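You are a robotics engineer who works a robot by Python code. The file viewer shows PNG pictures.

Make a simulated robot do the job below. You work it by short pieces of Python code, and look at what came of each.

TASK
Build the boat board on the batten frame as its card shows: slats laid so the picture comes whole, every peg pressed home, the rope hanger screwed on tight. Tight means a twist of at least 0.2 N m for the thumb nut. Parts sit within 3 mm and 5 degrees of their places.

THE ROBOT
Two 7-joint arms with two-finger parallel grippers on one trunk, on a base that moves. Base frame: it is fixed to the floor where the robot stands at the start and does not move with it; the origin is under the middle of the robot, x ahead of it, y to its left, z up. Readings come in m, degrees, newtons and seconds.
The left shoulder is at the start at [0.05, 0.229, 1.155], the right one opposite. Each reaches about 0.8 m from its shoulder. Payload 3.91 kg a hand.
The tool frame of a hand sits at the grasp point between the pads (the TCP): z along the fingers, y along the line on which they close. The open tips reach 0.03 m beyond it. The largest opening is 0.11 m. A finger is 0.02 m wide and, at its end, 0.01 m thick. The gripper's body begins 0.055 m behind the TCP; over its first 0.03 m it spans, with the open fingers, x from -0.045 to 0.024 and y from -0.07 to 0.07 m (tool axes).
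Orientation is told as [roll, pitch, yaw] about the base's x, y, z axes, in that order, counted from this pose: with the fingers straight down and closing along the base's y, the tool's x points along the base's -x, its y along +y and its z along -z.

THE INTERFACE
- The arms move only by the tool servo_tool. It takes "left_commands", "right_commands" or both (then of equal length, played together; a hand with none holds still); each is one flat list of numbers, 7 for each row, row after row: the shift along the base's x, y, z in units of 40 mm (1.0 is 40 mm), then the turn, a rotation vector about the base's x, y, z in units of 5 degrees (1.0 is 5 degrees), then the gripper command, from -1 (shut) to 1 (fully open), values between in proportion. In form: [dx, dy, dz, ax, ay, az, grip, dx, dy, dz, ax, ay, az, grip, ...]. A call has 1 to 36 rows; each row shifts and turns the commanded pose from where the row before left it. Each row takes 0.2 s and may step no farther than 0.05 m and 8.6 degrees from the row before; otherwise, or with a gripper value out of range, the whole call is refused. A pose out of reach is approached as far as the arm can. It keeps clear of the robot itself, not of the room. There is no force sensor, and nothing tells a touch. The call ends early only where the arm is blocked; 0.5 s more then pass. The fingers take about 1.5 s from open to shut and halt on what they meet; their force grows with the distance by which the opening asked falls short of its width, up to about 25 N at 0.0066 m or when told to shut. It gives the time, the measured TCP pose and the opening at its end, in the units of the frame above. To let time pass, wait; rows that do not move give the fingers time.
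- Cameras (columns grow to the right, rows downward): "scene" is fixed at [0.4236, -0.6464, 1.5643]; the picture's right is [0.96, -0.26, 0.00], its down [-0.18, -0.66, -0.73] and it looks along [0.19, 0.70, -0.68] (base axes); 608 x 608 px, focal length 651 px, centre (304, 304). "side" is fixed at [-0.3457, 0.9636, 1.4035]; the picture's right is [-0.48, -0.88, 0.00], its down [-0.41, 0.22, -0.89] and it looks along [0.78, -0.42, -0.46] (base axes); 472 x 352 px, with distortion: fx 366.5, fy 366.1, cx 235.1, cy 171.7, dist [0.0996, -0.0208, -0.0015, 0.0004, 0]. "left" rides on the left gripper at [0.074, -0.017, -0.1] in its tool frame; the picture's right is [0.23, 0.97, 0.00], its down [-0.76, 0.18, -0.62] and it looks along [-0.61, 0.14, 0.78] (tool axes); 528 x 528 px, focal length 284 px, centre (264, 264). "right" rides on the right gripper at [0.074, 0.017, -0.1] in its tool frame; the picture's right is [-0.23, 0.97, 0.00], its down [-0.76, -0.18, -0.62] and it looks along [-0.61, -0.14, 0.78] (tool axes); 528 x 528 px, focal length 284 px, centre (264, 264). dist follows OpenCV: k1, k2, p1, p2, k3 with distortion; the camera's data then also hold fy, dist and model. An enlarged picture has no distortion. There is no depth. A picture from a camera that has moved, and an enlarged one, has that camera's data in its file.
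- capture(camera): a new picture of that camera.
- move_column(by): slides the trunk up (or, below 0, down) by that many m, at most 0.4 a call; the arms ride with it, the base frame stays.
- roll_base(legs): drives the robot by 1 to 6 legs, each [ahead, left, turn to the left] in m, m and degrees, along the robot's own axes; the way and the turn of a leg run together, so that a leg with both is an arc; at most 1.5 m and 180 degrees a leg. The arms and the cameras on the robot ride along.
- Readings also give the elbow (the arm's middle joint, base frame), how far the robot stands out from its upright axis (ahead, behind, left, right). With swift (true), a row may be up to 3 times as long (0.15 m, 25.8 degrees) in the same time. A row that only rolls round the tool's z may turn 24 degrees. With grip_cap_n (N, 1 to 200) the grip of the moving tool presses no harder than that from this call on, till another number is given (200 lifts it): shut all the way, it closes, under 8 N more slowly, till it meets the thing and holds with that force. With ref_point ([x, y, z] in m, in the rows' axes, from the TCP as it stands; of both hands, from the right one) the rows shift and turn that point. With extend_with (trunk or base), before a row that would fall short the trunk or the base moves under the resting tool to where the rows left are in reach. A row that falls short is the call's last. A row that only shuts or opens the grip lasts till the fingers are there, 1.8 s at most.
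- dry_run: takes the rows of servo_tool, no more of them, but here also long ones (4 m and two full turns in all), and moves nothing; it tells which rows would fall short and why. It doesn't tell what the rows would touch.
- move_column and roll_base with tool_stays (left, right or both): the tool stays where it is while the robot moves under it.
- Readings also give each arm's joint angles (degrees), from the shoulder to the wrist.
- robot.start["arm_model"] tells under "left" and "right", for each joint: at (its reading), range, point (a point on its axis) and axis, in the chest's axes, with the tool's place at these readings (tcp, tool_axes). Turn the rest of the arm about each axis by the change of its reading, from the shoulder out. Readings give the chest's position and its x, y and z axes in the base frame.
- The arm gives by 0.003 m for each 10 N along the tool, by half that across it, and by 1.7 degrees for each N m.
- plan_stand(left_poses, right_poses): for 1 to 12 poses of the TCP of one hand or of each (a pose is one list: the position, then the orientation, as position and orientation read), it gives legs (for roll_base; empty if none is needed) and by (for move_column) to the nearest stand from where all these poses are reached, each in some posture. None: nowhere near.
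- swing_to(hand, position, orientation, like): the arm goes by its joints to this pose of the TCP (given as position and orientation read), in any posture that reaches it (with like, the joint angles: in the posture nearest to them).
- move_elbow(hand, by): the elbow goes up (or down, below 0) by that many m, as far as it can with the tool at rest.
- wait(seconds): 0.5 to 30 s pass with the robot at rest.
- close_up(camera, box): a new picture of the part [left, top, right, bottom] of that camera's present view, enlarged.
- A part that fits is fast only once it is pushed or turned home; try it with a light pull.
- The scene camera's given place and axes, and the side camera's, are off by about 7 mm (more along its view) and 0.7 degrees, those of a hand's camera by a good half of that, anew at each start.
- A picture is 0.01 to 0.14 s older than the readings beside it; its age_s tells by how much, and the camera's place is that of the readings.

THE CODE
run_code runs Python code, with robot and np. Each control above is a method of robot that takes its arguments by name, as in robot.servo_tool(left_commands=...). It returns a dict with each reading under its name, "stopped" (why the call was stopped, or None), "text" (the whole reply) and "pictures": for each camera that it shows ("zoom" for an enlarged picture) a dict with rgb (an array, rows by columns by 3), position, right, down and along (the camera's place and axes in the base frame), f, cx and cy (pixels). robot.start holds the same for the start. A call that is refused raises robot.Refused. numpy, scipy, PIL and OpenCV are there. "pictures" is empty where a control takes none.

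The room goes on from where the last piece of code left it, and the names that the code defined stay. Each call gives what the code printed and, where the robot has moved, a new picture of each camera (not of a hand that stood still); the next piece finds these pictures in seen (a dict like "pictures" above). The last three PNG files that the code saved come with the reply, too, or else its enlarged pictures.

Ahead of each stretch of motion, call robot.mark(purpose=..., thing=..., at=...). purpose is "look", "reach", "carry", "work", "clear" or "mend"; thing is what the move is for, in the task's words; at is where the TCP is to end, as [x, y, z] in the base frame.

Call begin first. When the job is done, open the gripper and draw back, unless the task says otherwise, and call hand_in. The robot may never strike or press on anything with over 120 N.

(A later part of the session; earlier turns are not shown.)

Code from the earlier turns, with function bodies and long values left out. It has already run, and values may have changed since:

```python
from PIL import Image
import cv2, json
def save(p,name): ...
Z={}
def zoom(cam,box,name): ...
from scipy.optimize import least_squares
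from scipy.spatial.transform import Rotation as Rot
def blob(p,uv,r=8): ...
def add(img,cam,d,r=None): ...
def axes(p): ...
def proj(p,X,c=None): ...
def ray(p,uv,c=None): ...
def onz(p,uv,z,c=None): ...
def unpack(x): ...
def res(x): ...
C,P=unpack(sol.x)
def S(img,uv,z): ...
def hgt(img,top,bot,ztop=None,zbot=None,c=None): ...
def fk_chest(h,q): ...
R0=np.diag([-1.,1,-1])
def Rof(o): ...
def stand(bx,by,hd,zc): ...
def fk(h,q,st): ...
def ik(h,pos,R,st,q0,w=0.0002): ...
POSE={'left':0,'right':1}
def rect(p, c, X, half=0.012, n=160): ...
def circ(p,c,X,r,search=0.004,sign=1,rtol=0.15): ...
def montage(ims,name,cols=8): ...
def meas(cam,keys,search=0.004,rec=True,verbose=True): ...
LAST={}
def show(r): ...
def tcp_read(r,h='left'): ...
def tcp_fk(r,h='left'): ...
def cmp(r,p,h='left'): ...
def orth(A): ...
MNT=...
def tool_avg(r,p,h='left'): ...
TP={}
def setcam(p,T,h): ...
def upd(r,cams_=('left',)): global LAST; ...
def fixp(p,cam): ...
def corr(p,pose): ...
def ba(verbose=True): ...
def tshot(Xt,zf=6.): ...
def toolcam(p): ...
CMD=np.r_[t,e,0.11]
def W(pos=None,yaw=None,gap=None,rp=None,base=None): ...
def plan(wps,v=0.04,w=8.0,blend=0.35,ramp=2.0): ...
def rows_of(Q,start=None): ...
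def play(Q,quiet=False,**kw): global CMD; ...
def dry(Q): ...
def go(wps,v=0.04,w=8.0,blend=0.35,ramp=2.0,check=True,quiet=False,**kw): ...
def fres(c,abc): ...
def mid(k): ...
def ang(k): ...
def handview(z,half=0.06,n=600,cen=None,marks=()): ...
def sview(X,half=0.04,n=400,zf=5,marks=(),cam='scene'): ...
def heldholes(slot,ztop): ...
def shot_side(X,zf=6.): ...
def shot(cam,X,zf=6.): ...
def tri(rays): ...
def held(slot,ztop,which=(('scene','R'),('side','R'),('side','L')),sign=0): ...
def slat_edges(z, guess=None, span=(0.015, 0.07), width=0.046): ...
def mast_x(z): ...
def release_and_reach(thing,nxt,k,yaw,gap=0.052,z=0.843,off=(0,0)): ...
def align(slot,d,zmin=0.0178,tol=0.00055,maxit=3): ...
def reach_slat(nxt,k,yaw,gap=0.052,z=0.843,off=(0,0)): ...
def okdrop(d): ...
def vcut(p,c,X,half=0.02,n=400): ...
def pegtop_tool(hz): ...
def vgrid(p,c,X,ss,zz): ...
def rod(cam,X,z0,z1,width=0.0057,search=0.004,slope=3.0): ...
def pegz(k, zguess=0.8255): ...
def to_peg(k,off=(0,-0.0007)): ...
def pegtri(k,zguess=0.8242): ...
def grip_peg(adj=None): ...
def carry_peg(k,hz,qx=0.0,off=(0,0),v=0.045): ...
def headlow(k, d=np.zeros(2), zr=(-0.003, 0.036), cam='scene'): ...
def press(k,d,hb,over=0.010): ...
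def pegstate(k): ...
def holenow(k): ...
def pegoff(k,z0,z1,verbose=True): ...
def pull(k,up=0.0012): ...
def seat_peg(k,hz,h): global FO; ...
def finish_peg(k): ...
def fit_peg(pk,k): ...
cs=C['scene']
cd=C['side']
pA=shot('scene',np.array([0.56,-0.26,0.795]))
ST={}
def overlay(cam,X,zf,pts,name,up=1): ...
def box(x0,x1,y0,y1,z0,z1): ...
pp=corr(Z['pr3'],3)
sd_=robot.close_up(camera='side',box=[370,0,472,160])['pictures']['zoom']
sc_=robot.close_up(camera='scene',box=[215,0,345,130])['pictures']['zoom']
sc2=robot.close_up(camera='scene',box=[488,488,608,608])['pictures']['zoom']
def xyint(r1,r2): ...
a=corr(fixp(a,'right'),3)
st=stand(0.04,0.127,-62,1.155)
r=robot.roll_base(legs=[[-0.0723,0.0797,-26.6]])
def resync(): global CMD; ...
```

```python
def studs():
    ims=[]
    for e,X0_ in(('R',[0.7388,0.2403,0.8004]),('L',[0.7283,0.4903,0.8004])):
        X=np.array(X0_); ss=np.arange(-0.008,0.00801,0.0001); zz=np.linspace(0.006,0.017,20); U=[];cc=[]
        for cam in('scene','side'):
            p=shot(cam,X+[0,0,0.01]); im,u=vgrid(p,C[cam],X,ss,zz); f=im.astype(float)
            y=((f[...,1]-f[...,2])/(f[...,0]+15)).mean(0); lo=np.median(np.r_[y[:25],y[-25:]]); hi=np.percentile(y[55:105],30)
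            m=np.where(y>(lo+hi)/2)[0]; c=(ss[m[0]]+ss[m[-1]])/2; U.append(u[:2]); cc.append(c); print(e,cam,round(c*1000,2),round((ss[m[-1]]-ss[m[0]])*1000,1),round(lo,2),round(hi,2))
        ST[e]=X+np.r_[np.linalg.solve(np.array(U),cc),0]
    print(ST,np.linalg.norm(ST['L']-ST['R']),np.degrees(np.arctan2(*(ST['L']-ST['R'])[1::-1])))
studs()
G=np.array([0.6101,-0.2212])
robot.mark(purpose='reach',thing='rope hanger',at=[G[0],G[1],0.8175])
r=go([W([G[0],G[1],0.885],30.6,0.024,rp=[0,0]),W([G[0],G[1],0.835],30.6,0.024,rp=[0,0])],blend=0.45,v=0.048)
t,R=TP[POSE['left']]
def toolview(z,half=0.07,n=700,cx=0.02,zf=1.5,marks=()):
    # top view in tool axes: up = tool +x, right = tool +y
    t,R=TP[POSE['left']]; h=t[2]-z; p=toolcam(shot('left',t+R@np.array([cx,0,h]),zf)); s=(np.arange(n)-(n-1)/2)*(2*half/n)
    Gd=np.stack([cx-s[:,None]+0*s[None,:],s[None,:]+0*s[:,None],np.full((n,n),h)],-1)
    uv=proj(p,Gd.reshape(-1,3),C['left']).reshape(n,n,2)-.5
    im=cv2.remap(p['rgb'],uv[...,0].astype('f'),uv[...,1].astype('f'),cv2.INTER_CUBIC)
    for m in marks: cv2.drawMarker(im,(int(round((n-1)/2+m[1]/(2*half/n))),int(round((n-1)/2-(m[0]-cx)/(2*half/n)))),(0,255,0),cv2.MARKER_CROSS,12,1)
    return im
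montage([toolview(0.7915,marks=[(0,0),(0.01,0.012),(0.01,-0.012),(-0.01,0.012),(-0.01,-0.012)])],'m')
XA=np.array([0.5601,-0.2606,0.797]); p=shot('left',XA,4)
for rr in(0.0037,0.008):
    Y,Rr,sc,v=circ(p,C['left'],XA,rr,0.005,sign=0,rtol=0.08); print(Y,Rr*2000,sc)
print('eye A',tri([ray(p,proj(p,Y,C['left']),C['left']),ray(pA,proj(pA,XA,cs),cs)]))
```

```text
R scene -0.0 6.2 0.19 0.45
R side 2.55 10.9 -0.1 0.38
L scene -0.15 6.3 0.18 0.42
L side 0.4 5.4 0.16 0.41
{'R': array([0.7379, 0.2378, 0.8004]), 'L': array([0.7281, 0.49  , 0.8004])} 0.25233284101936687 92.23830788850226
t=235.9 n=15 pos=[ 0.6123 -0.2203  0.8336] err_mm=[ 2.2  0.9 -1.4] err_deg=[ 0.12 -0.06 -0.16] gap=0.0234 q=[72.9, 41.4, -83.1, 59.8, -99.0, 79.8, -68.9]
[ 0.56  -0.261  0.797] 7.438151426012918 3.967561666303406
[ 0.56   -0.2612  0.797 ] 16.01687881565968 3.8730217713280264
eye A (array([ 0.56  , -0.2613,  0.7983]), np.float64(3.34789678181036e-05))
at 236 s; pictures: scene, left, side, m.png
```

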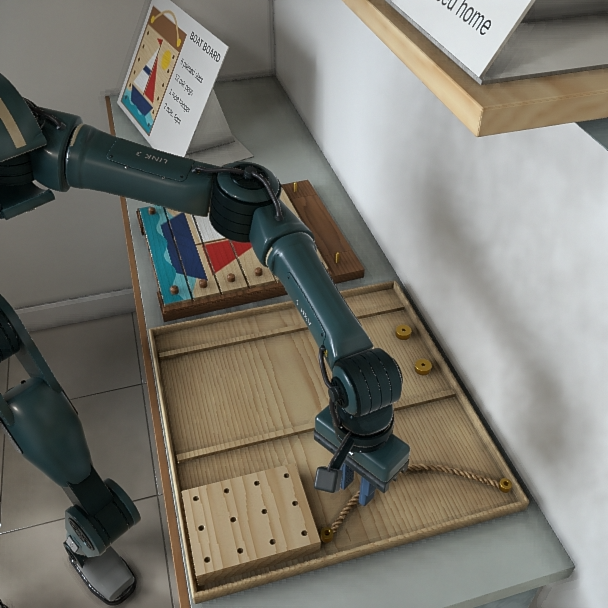

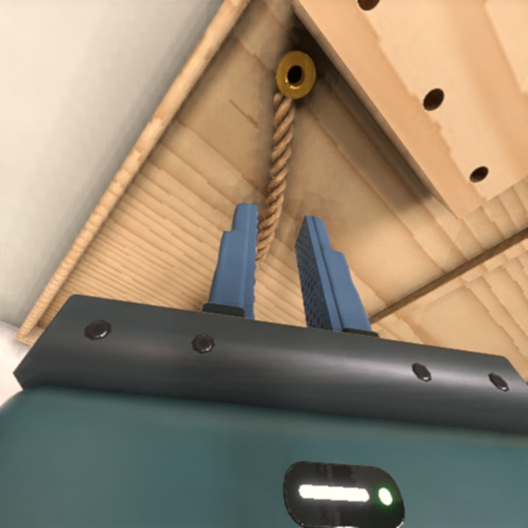

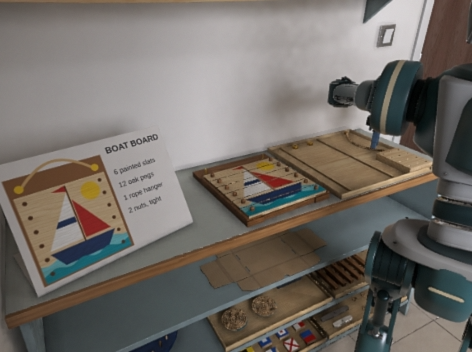

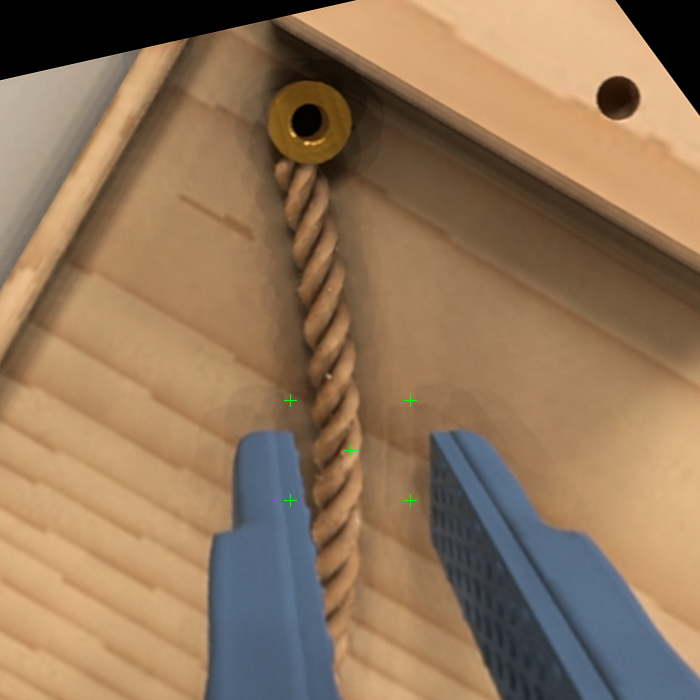

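```python
a=W(CMD[:3]+[-0.0017,-0.0036,-0.008],32.8)
r=play([W(CMD[:3]+[-0.0009,-0.0018,-0.003],31.7),a,W(a[:3]+[0,0,-0.005],base=a),W(a[:3]+[0,0,-0.0078],base=a)])
m1=toolview(0.792,half=0.05,n=500,cx=0.03,marks=[(0,0),(0.01,0.012),(0.01,-0.012),(-0.01,0.012),(-0.01,-0.012)])
def eyeA_tool(hz):
    t,R=TP[POSE['left']]; X=t+R@np.array([EA[0],EA[1],hz]); p=shot('left',X,4)
    Y,Rr,sc,v=circ(p,C['left'],X,0.008,0.005,sign=0,rtol=0.05)
    o,d=ray(p,proj(p,Y,C['left']),C['left']); Y=o+(Y-o)*0.008/Rr
    return R.T@(Y-t),Rr,sc,v
t,R=TP[POSE['left']]; EA=R.T@(np.array([0.56,-0.2613,0.7983])-t); print(EA,eyeA_tool(EA[2])[:3])
assert t[2]<0.8195
r=play([W(gap=0.0)])
print(eyeA_tool(EA[2])[:3])
montage([m1,toolview(0.792,half=0.05,n=500,cx=0.03)],'m')
```

```text
t=236.9 n=4 pos=[ 0.6095 -0.2235  0.819 ] err_mm=[ 1.1  1.3 -0.2] err_deg=[ 0.23  0.01 -0.16] gap=0.0234 q=[71.6, 39.9, -83.3, 57.8, -99.3, 78.3, -67.1]
[ 0.0621 -0.0052  0.0206] (array([ 0.0616, -0.0046,  0.0224]), np.float64(0.007883716031034405), np.float64(3.811422021601541))
t=237.6 n=1 pos=[ 0.6095 -0.2236  0.819 ] err_mm=[ 1.1  1.2 -0.2] err_deg=[ 0.19 -0.01 -0.16] gap=0.007 q=[71.6, 39.9, -83.3, 57.8, -99.3, 78.3, -67.1]
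(array([ 0.0615, -0.0027,  0.0223]), np.float64(0.007891158395688623), np.float64(3.645315586172889))
at 238 s; pictures: scene, left, side, m.png
```

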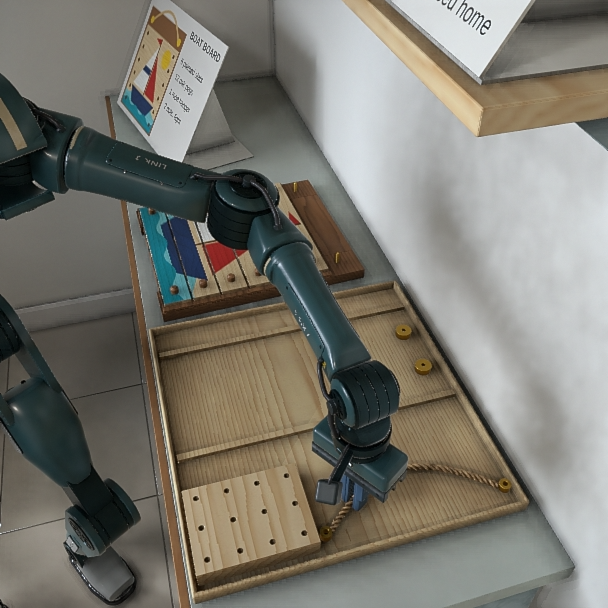

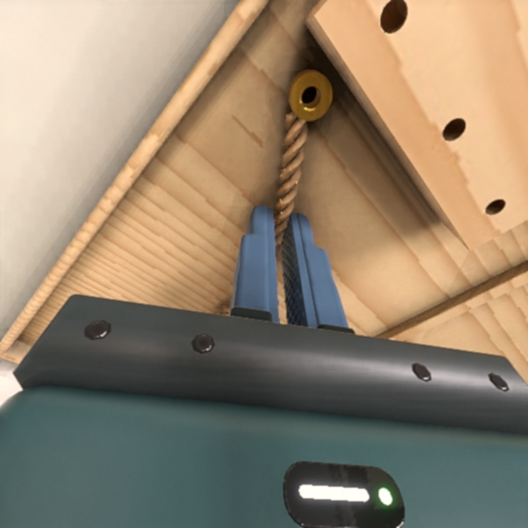

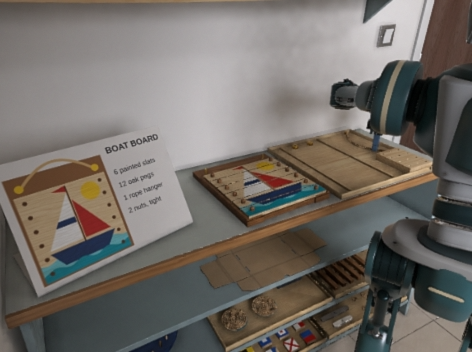

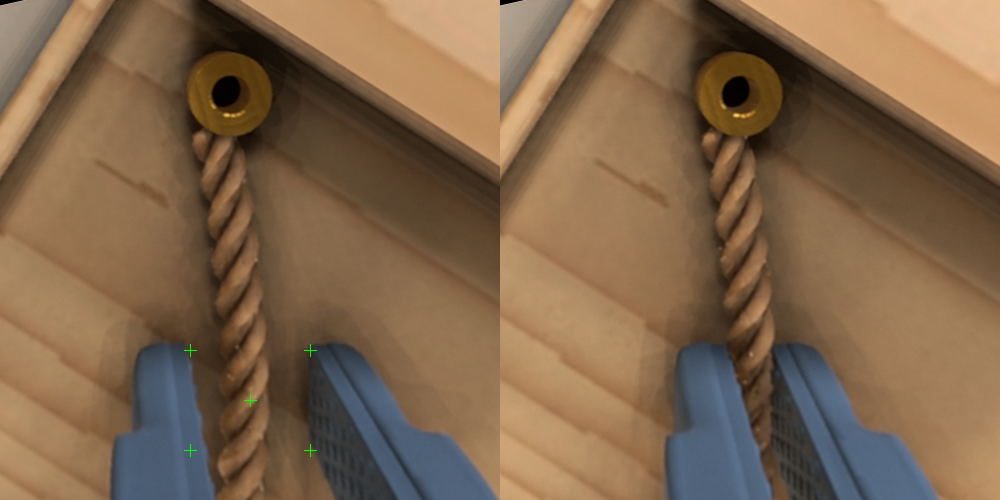

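```python
def eye_scene(X,cam='scene',search=0.008):
    p=shot(cam,X); Y,Rr,sc,v=circ(p,C[cam],X,0.008,search,sign=0,rtol=0.03); return Y,Rr,sc,v,p
YB,Rr,sc,v0,_=eye_scene(np.array([0.81,-0.261,0.7983])); t,R=TP[POSE['left']]; EB=R.T@(YB-t); print('eye B',YB,Rr,sc,'tool',EB)
EA=R.T@(t+R@np.array([0.0615,-0.0027,0.0])-t); EA[2]=t[2]-0.7983; print(EA,np.linalg.norm(EA-EB))
robot.mark(purpose='carry',thing='rope hanger',at=[0.768,0.443,0.832])
r=go([W(CMD[:3]+[-0.002,0.003,0.04])],v=0.02,ramp=1)
t,R=TP[POSE['left']]
print(eyeA_tool(EA[2])[:3])
XB=t+R@EB; Y,Rr,sc,v,p=eye_scene(XB,search=0.012); print('B predicted',XB,'seen',Y,Rr,sc)
montage([v0,v],'m'); save(shot('scene',t+R@(EB/2),2.5),'a.png')
```

```text
eye B [ 0.8084 -0.2608  0.7983] 0.008018494211611918 5.4193729472987355 tool [-0.1473 -0.1386  0.0206]
[ 0.0615 -0.0027  0.0207] 0.24915561721221022
t=238.8 n=4 pos=[ 0.6075 -0.221   0.8586] err_mm=[ 1.1  0.8 -0.6] err_deg=[ 0.23  0.02 -0.16] gap=0.007 q=[75.0, 42.3, -82.5, 62.5, -98.6, 82.8, -65.1]
(array([ 0.0614, -0.0026,  0.0232]), np.float64(0.00783561025998491), np.float64(4.116156210239053))
B predicted [ 0.8063 -0.2582  0.8378] seen [ 0.8068 -0.259   0.8378] 0.007974259224600372 4.581317165429335
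at 239 s; pictures: scene, left, side, m.png, a.png
```

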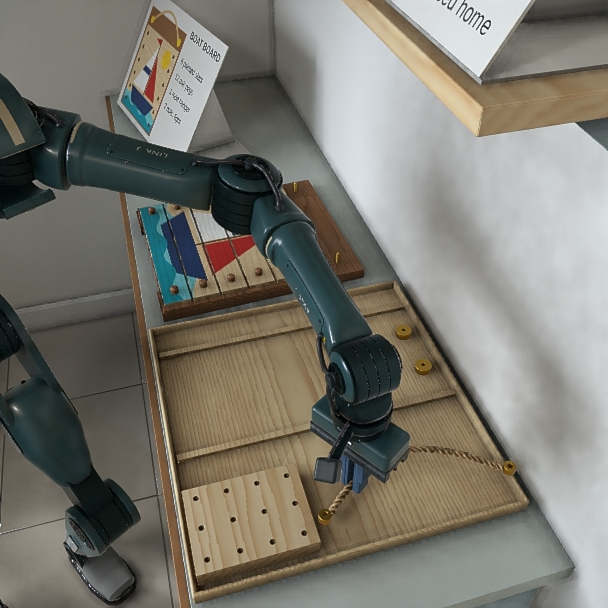

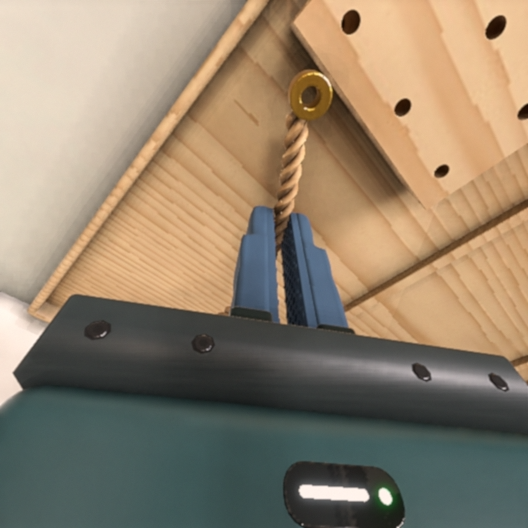

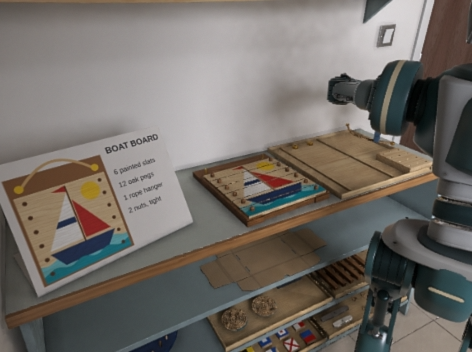

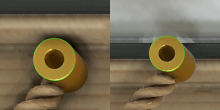

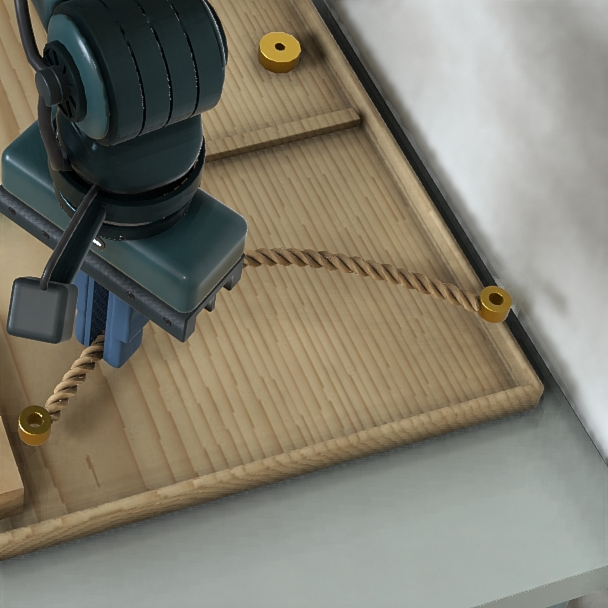

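```python
ST['R']=np.array([0.7387,0.2402,0.8004])
EA=np.array([0.0619,-0.0029,0.0207]); EB=EA+(EB-EA)*0.25/np.linalg.norm(EB-EA)
def ropepose():
    s=least_squares(lambda v:np.r_[(v[:2]+(Rof([0,0,v[2]])@EA)[:2]-ST['L'][:2]),(v[:2]+(Rof([0,0,v[2]])@EB)[:2]-ST['R'][:2])],[0.77,0.44,305.],x_scale=[.001,.001,1]); return s.x
g=ropepose(); print(g)
body=np.array([[sx*0.024,sy*0.058,-0.06] for sx in(-1,1) for sy in(-1,1)]+[[-0.045,0.02,-.07],[-0.045,-0.02,-.07],[0.098,-0.04,-.11],[0.104,-0.01,-.11]])
def maxx(Q,extra=()):
    pts=np.array(list(body)+list(extra)); m=np.array([(q[:3]+pts@Rof(q[3:6]).T) for q in Q]); return m[...,0].max(0).round(4),m[...,0].min().round(3),m[...,1].max().round(3)
wps=[W([0.60,-0.17,0.885],CMD[5]+22),W([0.70,0.33,0.885],g[2]-35),W([g[0]-0.002,g[1],0.878],g[2]),W([g[0],g[1],0.8595],g[2])]
Q=plan(wps,v=0.04,w=8.3,blend=0.4); print(len(Q),maxx(Q,[EA,EB]),dry(Q))
r=play(Q)
t,R=TP[POSE['left']]
print(eyeA_tool(EA[2])[:3])
save(shot('scene',np.r_[ST['R'][:2],0.825]),'a.png'); save(shot('left',np.r_[ST['L'][:2],0.83],4),'b.png')
Image.fromarray(cv2.resize(shot('side',np.array([0.735,0.37,0.83]),3)['rgb'],None,fx=2,fy=2,interpolation=cv2.INTER_CUBIC)).save('c.png')
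```

```text
[  0.7663   0.4412 305.4109]
36 (array([0.7329, 0.8275, 0.7051, 0.7997, 0.8087, 0.7761, 0.7569, 0.7633, 0.7281, 0.8068]), np.float64(0.474), np.float64(0.52)) every row is in reach
t=246.5 n=36 pos=[0.7669 0.442  0.8602] err_mm=[0.6 0.8 0.7] err_deg=[ 0.03 -0.24 -0.31] gap=0.007 q=[72.4, 109.0, -113.4, 50.0, -57.4, 64.4, 119.6]
(array([ 0.0615, -0.0027,  0.0227]), np.float64(0.007870696178111869), np.float64(4.902530904329353))
at 246 s; pictures: scene, left, side, a.png, b.png, c.png
```

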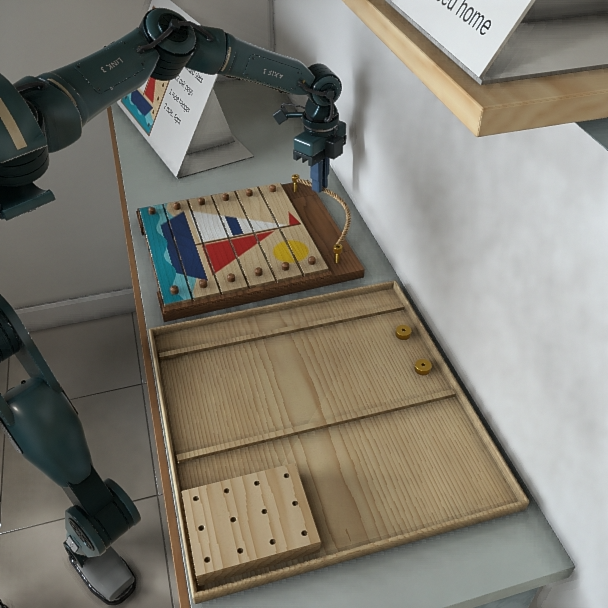

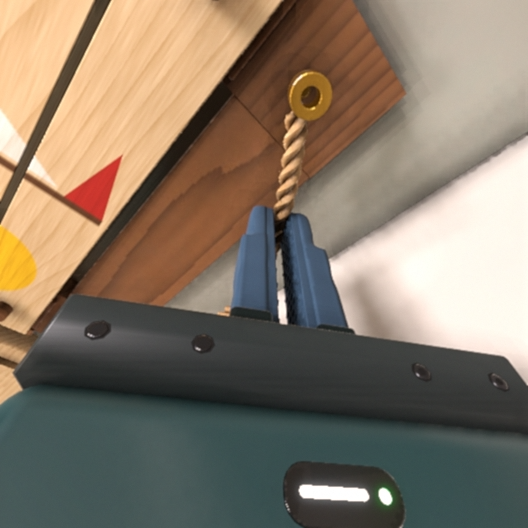

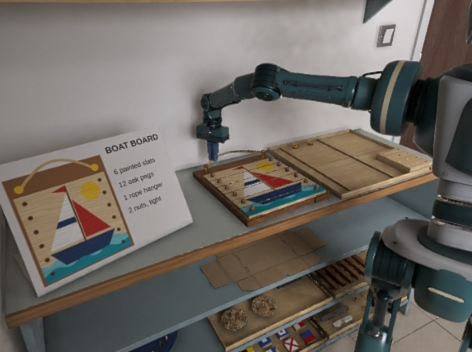

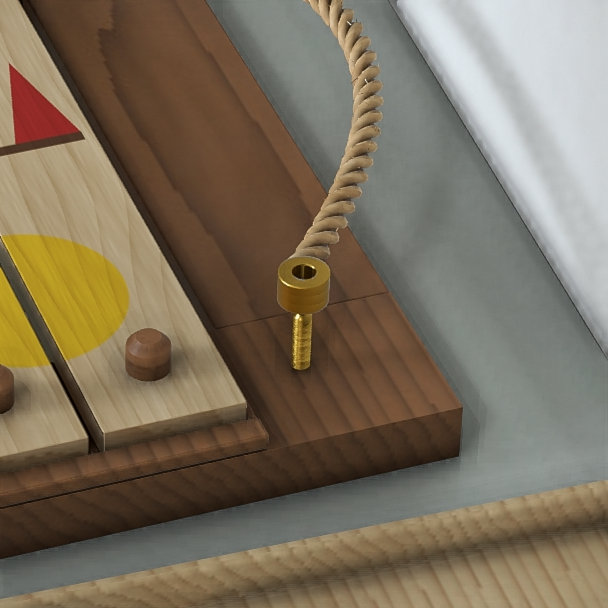

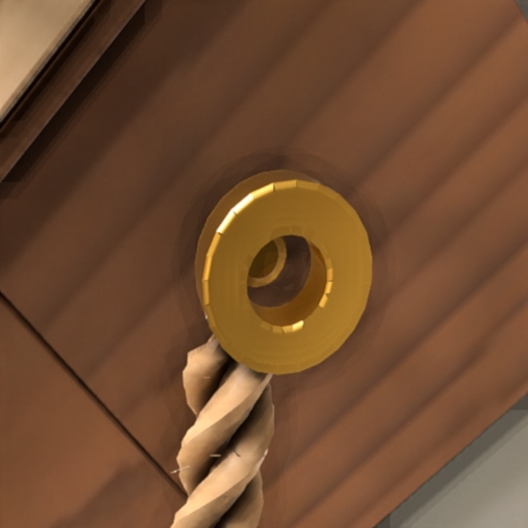

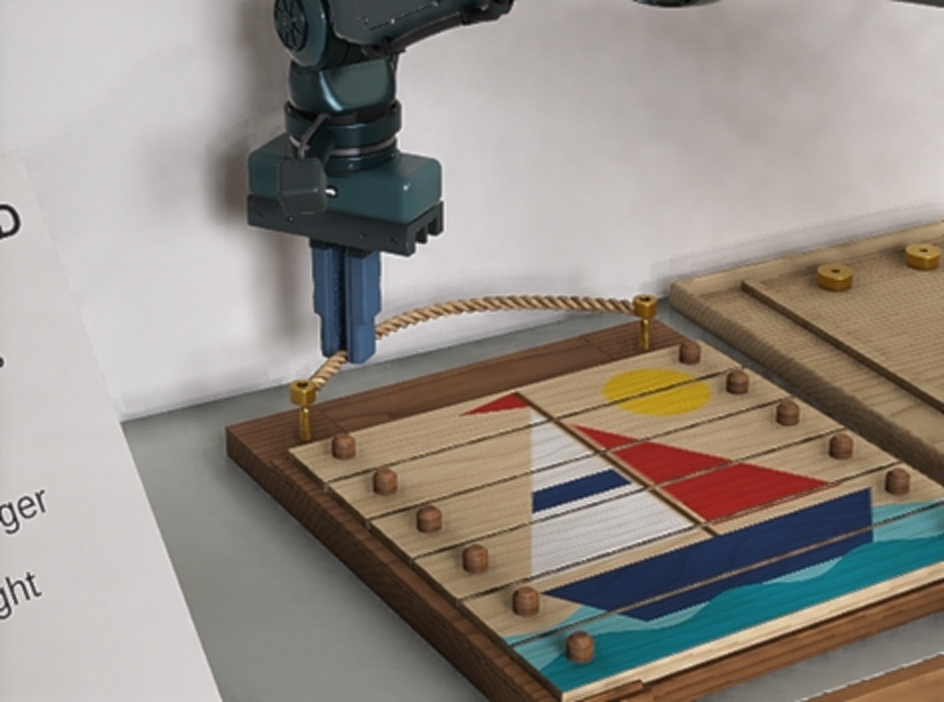

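```python
def eyes(zt):
    out={};ims=[]
    for e in 'LR':
        X=np.r_[ST[e][:2],zt]; Y,Rr,sc,v,p=eye_scene(X,search=0.005); r1=ray(p,proj(p,Y,cs),cs); ims.append(v)
        p2=shot('side',X); Y2,R2,sc2,v2=circ(p2,cd,X,0.0037,0.005,sign=1,rtol=0.05); ims.append(v2)
        Q,m=tri([r1,ray(p2,proj(p2,Y2,cd),cd)])
        print(e,'off mm',np.round((Q-ST[e])*1000,2),'miss',round(m*2000,2),round(Rr*2000,1),round(R2*2000,1),round(sc,1),round(sc2,2)); out[e]=Q-ST[e]
        ims+=[cv2.resize(vcut(pp_,c_,np.r_[ST[e][:2],zt-0.012],n=330),(110*3,110*3)) for pp_,c_ in((p,cs),(p2,cd))]
    montage([cv2.resize(i,(330,330)) for i in ims],'m',4)
    return out
o=eyes(0.8385)
X=np.r_[ST['L'][:2],0.8222]; p=shot('left',X,6); Image.fromarray(rect(p,C['left'],X,0.012,480)).save('a.png')
t,R=TP[POSE['left']]; print(t+R@np.array([0.0619,-0.0029,0.0207])-ST['L'])
```

```text
L off mm [ 0.72  0.5  36.29] miss 0.08 15.6 6.4 3.7 0.28
R off mm [ 0.1   0.53 35.77] miss 0.06 16.2 6.4 3.6 0.27
[0.001  0.001  0.0389]
at 246 s; pictures: m.png, a.png
```

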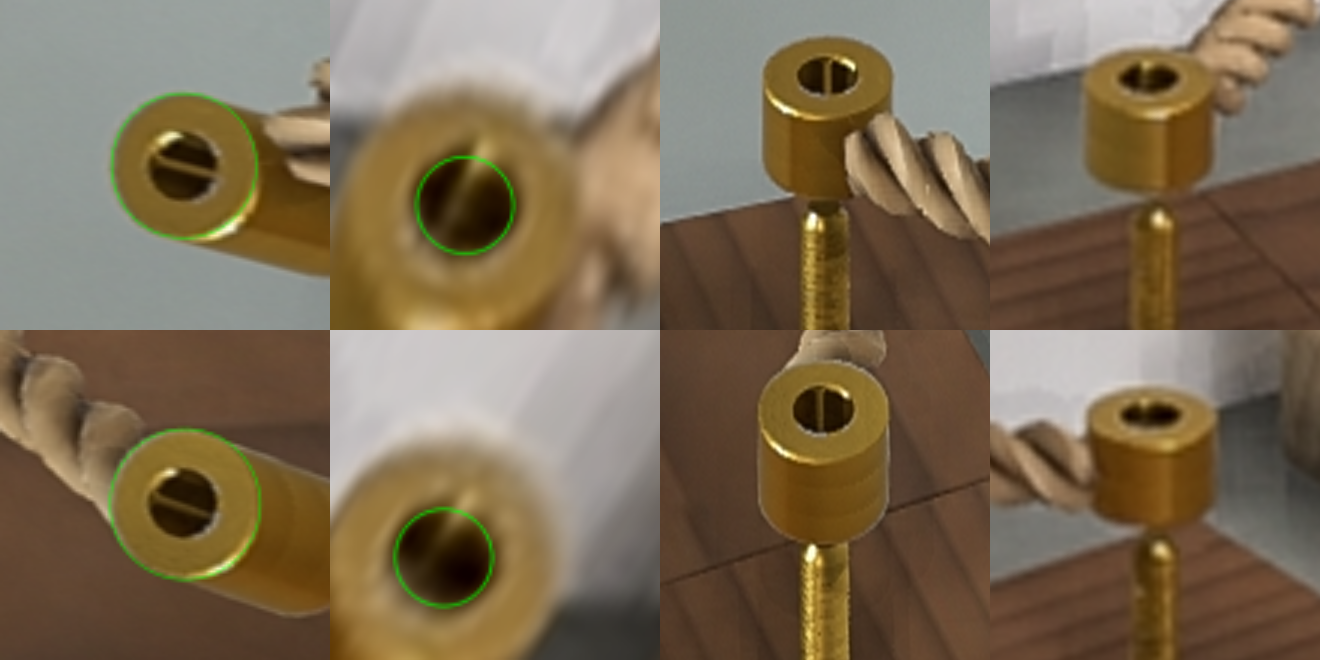

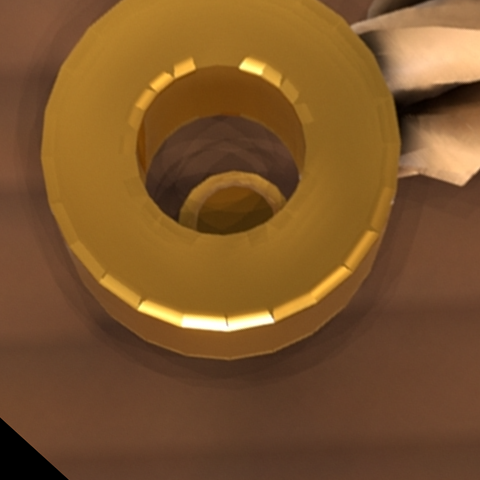

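```python
a=W(CMD[:3]+[-0.0003,-0.0003,-0.002])
play([a,W(a[:3]+[0,0,-0.003],base=a),W(a[:3]+[0,0,-0.006],base=a)])
o=eyes(0.8284)
```

```text
t=247.4 n=3 pos=[0.767  0.4416 0.8516] err_mm=[1.  0.6 0.1] err_deg=[ 0.08 -0.2  -0.33] gap=0.007 q=[73.3, 107.9, -116.0, 49.0, -55.9, 63.4, 119.0]
L off mm [ 1.19 -0.04 28.8 ] miss 0.26 15.7 6.4 3.7 0.27
R off mm [ 0.6   0.04 27.94] miss 0.23 16.3 6.4 3.7 0.26
at 247 s; pictures: scene, left, side, m.png
```

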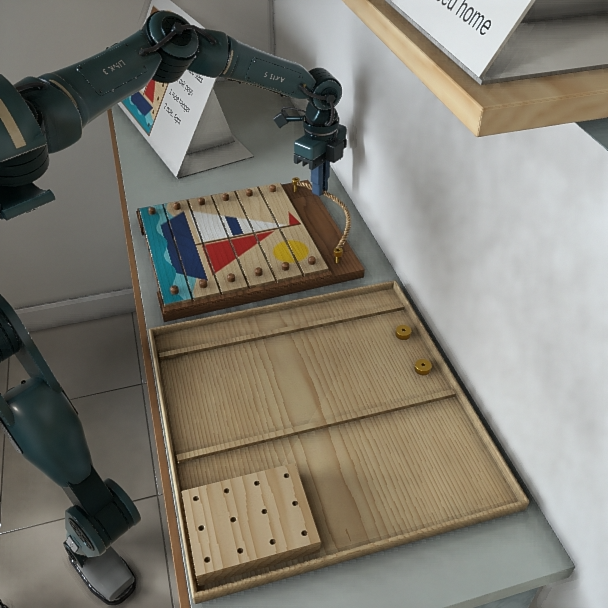

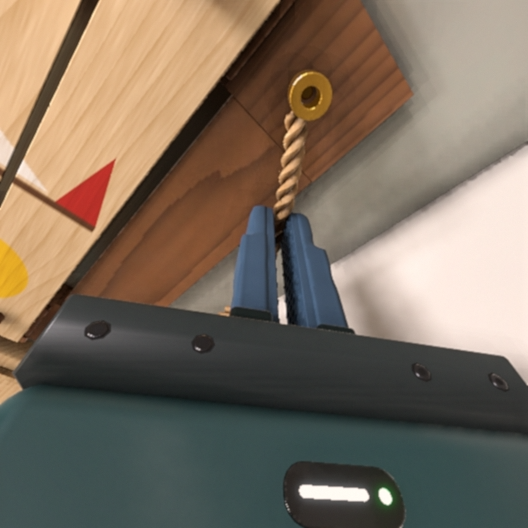

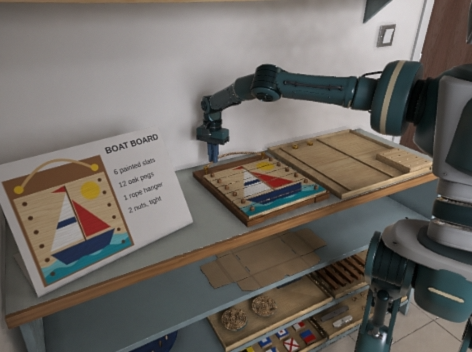

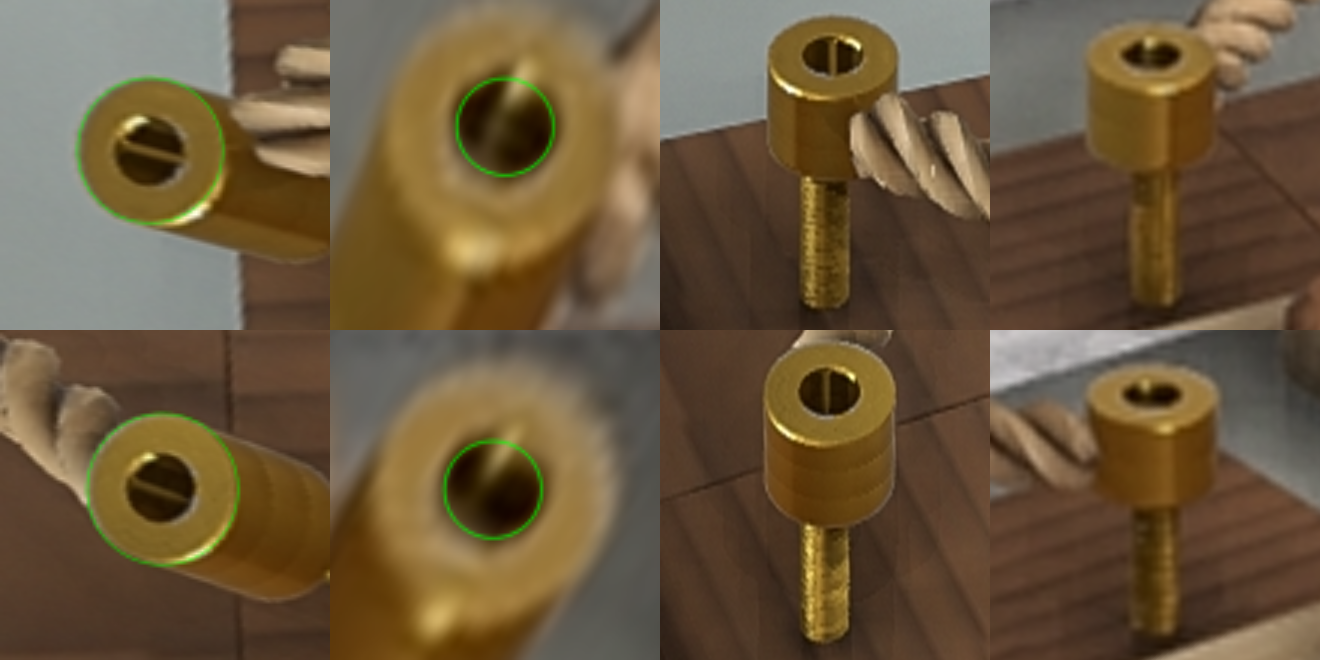

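```python
a=W(CMD[:3]+[-0.0008,0,-0.002])
play([a]+[W(a[:3]+[0,0,-z],base=a) for z in(0.004,0.008,0.012,0.0155)])
o=eyes(0.8112)
```

```text
t=248.8 n=5 pos=[0.7663 0.4408 0.8344] err_mm=[ 1.1 -0.1  0.4] err_deg=[ 0.01 -0.26 -0.4 ] gap=0.007 q=[77.8, 106.9, -121.8, 48.0, -55.1, 61.8, 118.3]
L off mm [-0.14 -0.29 11.59] miss 0.2 16.5 7.5 2.9 0.16
R off mm [-0.8  -0.25 11.27] miss 0.09 16.3 7.2 3.6 0.16
at 249 s; pictures: scene, left, side, m.png
```

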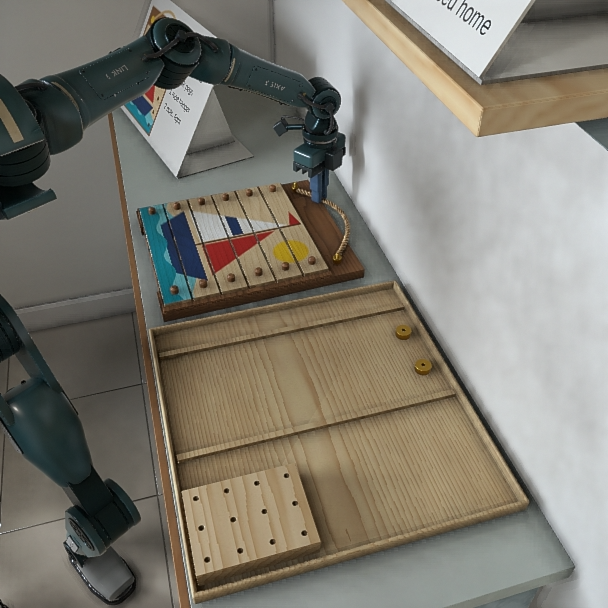

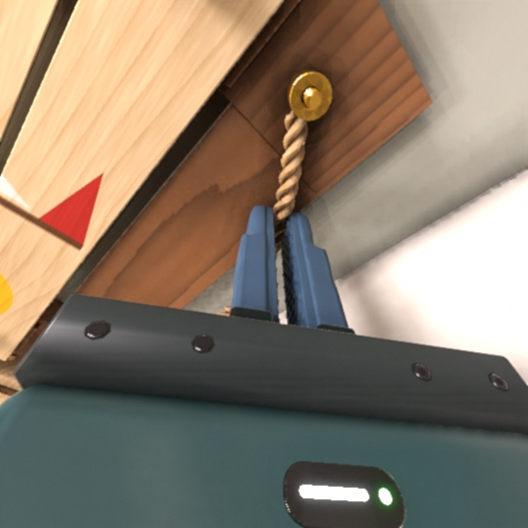

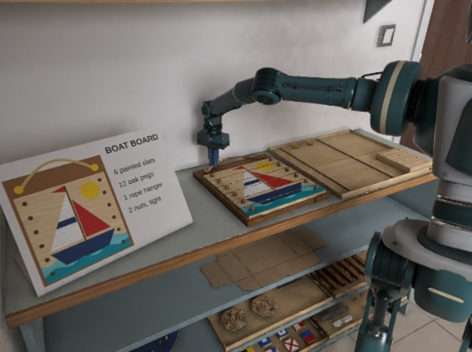

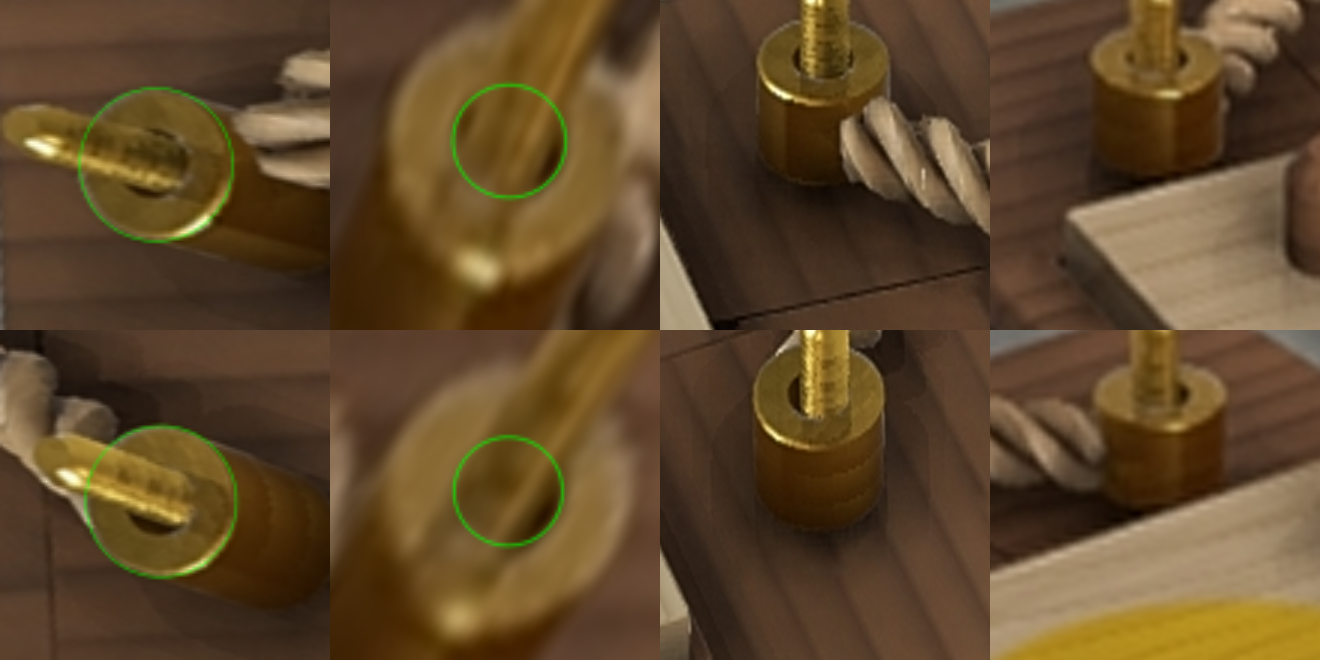

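```python
robot.mark(purpose='clear',thing='rope hanger',at=[0.76,0.44,0.88])
a=W(CMD[:3]+[0,0,-0.001]); play([a,W(gap=0.02,base=a)])
CMD[:3]+=[0.001,0.0003,0]
n=P['n1']
robot.mark(purpose='reach',thing='thumb nut',at=[n[0],n[1],0.819])
wps=[W(CMD[:3]+[-0.003,0,0.045]),W([0.705,0.32,0.885],215,0.026),W([0.71,0.14,0.88],110,0.034),W([0.775,0.06,0.865],10,0.036),W([n[0]-0.002,n[1],0.85],0,0.036),W([n[0]-0.001,n[1],0.838],0,0.036)]
Q=plan(wps,v=0.04,w=8.4,blend=0.4); print(len(Q),maxx(Q),dry(Q))
assert maxx(Q)[0].max()<0.837
r=play(Q)
def nuthole(z,search=0.005):
    t,R=TP[POSE['left']]; X=t+R@np.array([0,0,t[2]-z]); p=shot('left',X,5)
    Y,Rr,sc,v=circ(p,C['left'],X,0.0031,search,sign=1,rtol=0.08); return R.T@(Y-t),Y,Rr,sc,v
q=nuthole(0.7967); print(q[:4])
o=eyes(0.8104)
montage([toolview(0.7967,half=0.04,n=500,cx=0.0,zf=3,marks=[(0,0)])],'a')
```

```text
t=249.5 n=2 pos=[0.7657 0.4417 0.833 ] err_mm=[ 0.6  0.8 -0. ] err_deg=[ 0.04 -0.27 -0.34] gap=0.0207 q=[77.9, 106.8, -122.2, 47.8, -54.8, 61.6, 118.2]
40 (array([0.8129, 0.8265, 0.7828, 0.7998, 0.8339, 0.8339, 0.8136, 0.8114]), np.float64(0.65), np.float64(0.52)) every row is in reach
t=258.2 n=40 pos=[0.7897 0.0452 0.8367] err_mm=[ 0.8 -0.4 -1.3] err_deg=[ 0.02 -0.02 -0.31] gap=0.0354 q=[71.0, 73.4, -89.4, 56.8, -84.8, 72.3, -135.4]
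(array([-0.0002, -0.0002,  0.04  ]), array([0.7899, 0.045 , 0.7967]), np.float64(0.003228582783244878), np.float64(0.4535694236602252))
L off mm [-0.26 -0.28 10.08] miss 0.29 16.4 7.3 3.0 0.19
R off mm [-0.62 -0.14 10.12] miss 0.18 16.2 7.3 3.9 0.15
at 258 s; pictures: scene, left, side, m.png, a.png
```

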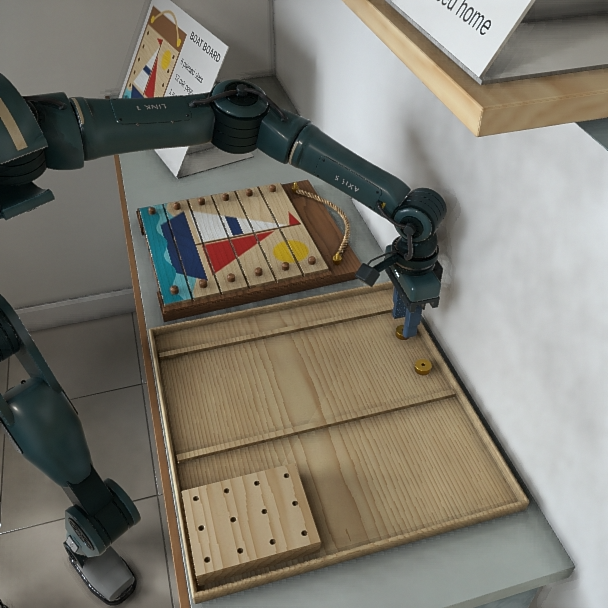

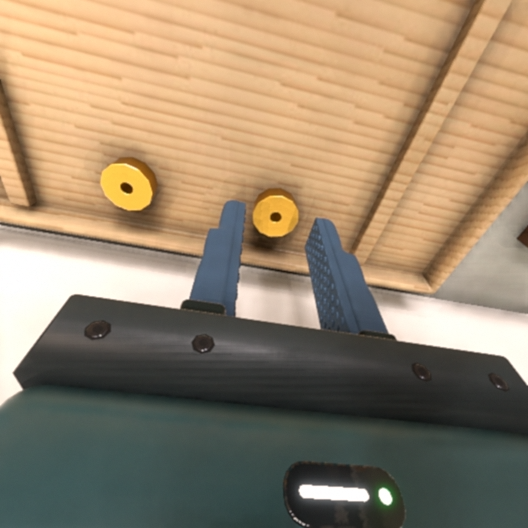

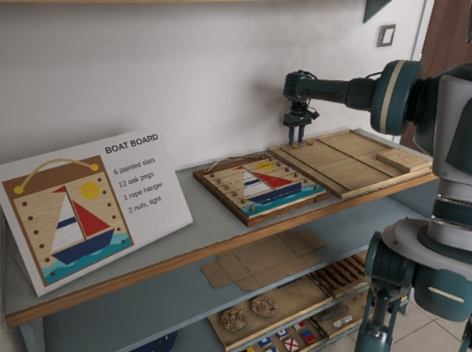

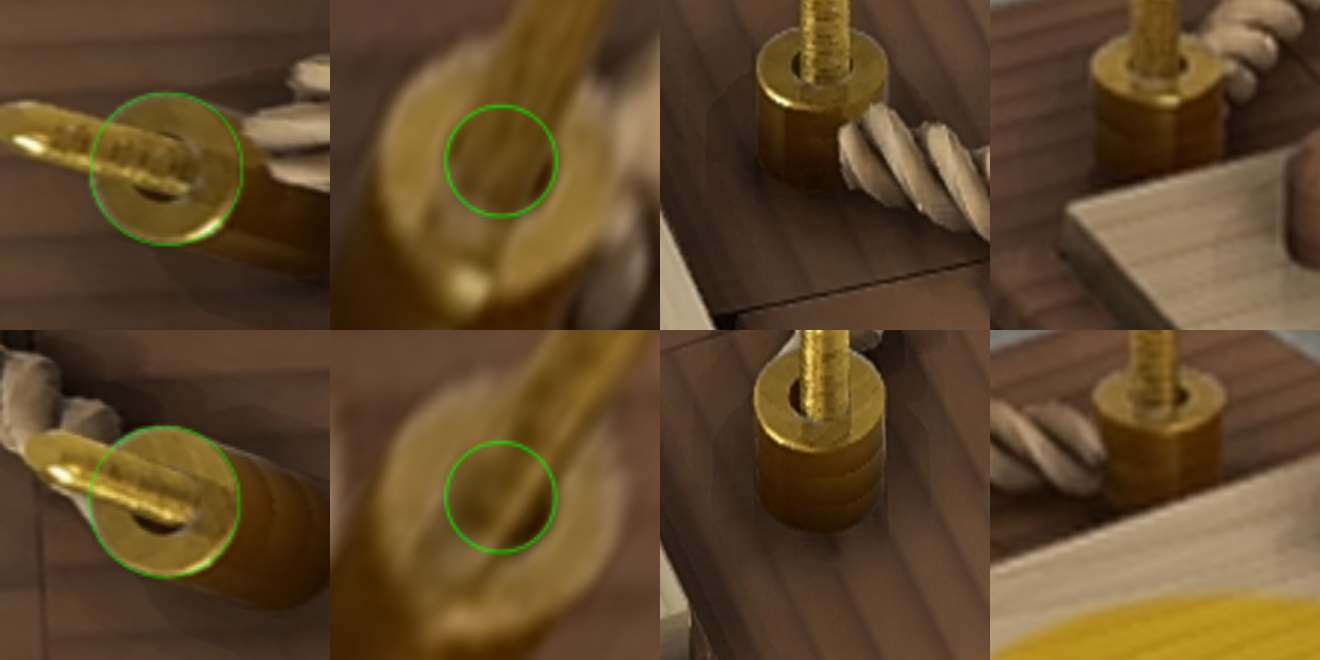

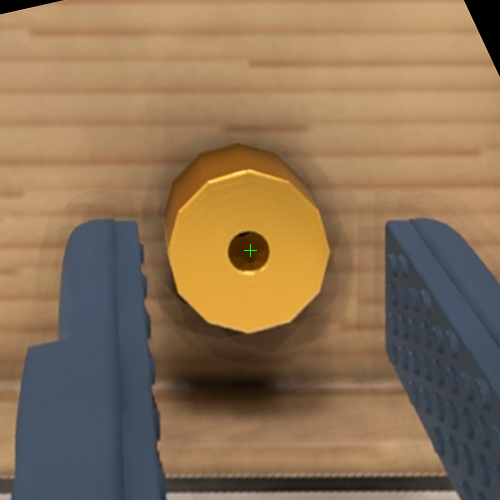

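```python
r=go([W(CMD[:3]+[0,0,-0.0175])],v=0.01,ramp=1)
print(nuthole(0.7967)[:4])
r=play([W(gap=0.0)])
q=nuthole(0.7967); print(q[:4]); NH=q[0].copy()
montage([toolview(0.7967,half=0.04,n=500,cx=0.0,zf=3,marks=[(0,0)])],'a')
t,R=TP[POSE['left']]; save(shot('scene',t+[0,0,0.06],3.5),'b.png')
```

```text
t=259.3 n=3 pos=[0.7891 0.0458 0.8199] err_mm=[ 0.2  0.2 -0.6] err_deg=[-0.02 -0.13 -0.07] gap=0.0354 q=[68.7, 72.2, -89.6, 55.0, -83.7, 69.9, -136.2]
(array([-0.0004, -0.001 ,  0.0232]), array([0.7895, 0.0448, 0.7967]), np.float64(0.0032584575229293285), np.float64(0.4423867049760757))
t=259.8 n=1 pos=[0.7892 0.0458 0.8199] err_mm=[ 0.4  0.3 -0.6] err_deg=[-0.02 -0.14 -0.04] gap=0.0248 q=[68.7, 72.2, -89.6, 54.9, -83.7, 69.9, -136.2]
(array([-0.0004,  0.0001,  0.0232]), array([0.7897, 0.0459, 0.7967]), np.float64(0.003258918428815359), np.float64(0.4439694866033895))
at 260 s; pictures: scene, left, side, a.png, b.png
```

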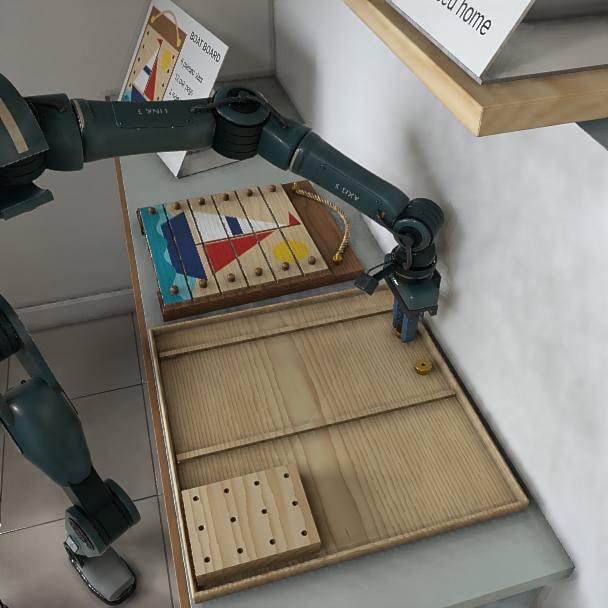

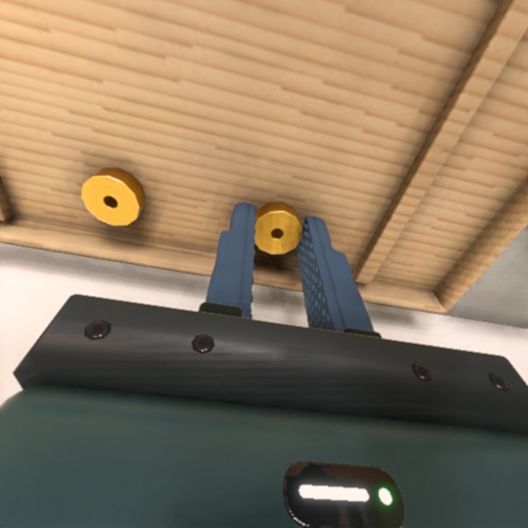

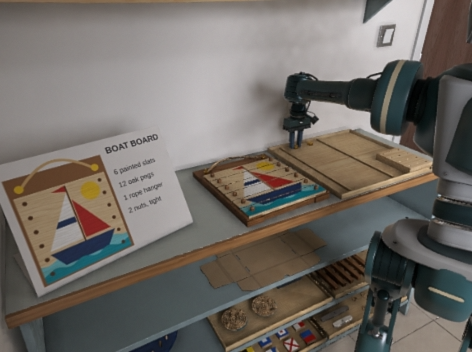

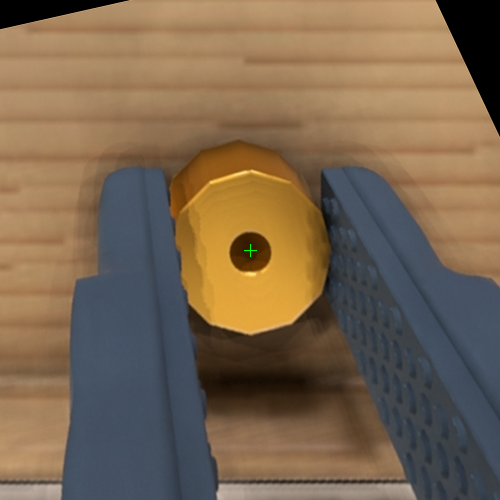

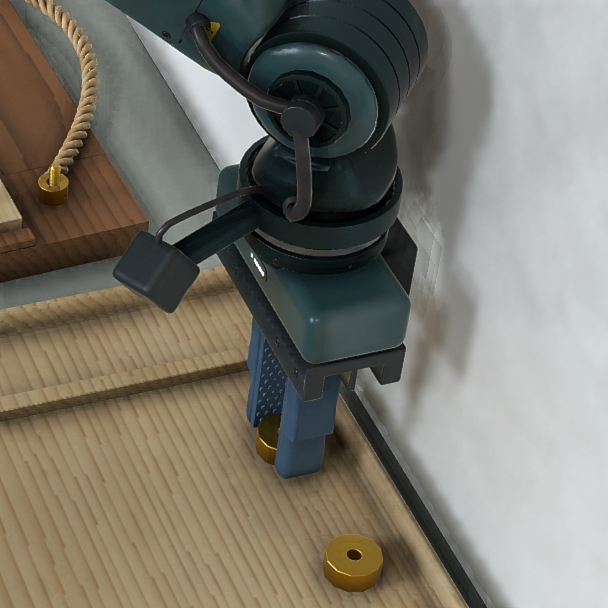

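```python
t,R=TP[POSE['left']]
cp,cA=MNT['left']; cpos=cp+C['left'][:3]@cA
def cambox(a=0.013,b0=-0.024,b1=0.0,c0=cpos):
    c=[c0+x*cA[0]+y*cA[1]+z*cA[2] for x in(-a,a) for y in(-a,a) for z in(b0,b1)]
    return np.array(c),[(t+R@c[i],t+R@c[j]) for i in range(8) for j in range(i+1,8) if bin(i^j).count('1')==1]
c,L=cambox(); print(cpos,np.hypot(c[:,0],c[:,1]).max())
overlay('scene',t+R@cpos,6,L,'a.png'); overlay('side',t+R@cpos,6,L,'b.png',2)
```

```text
[ 0.0746 -0.0239 -0.1003] 0.10500113689933421
at 260 s; pictures: a.png, b.png
```

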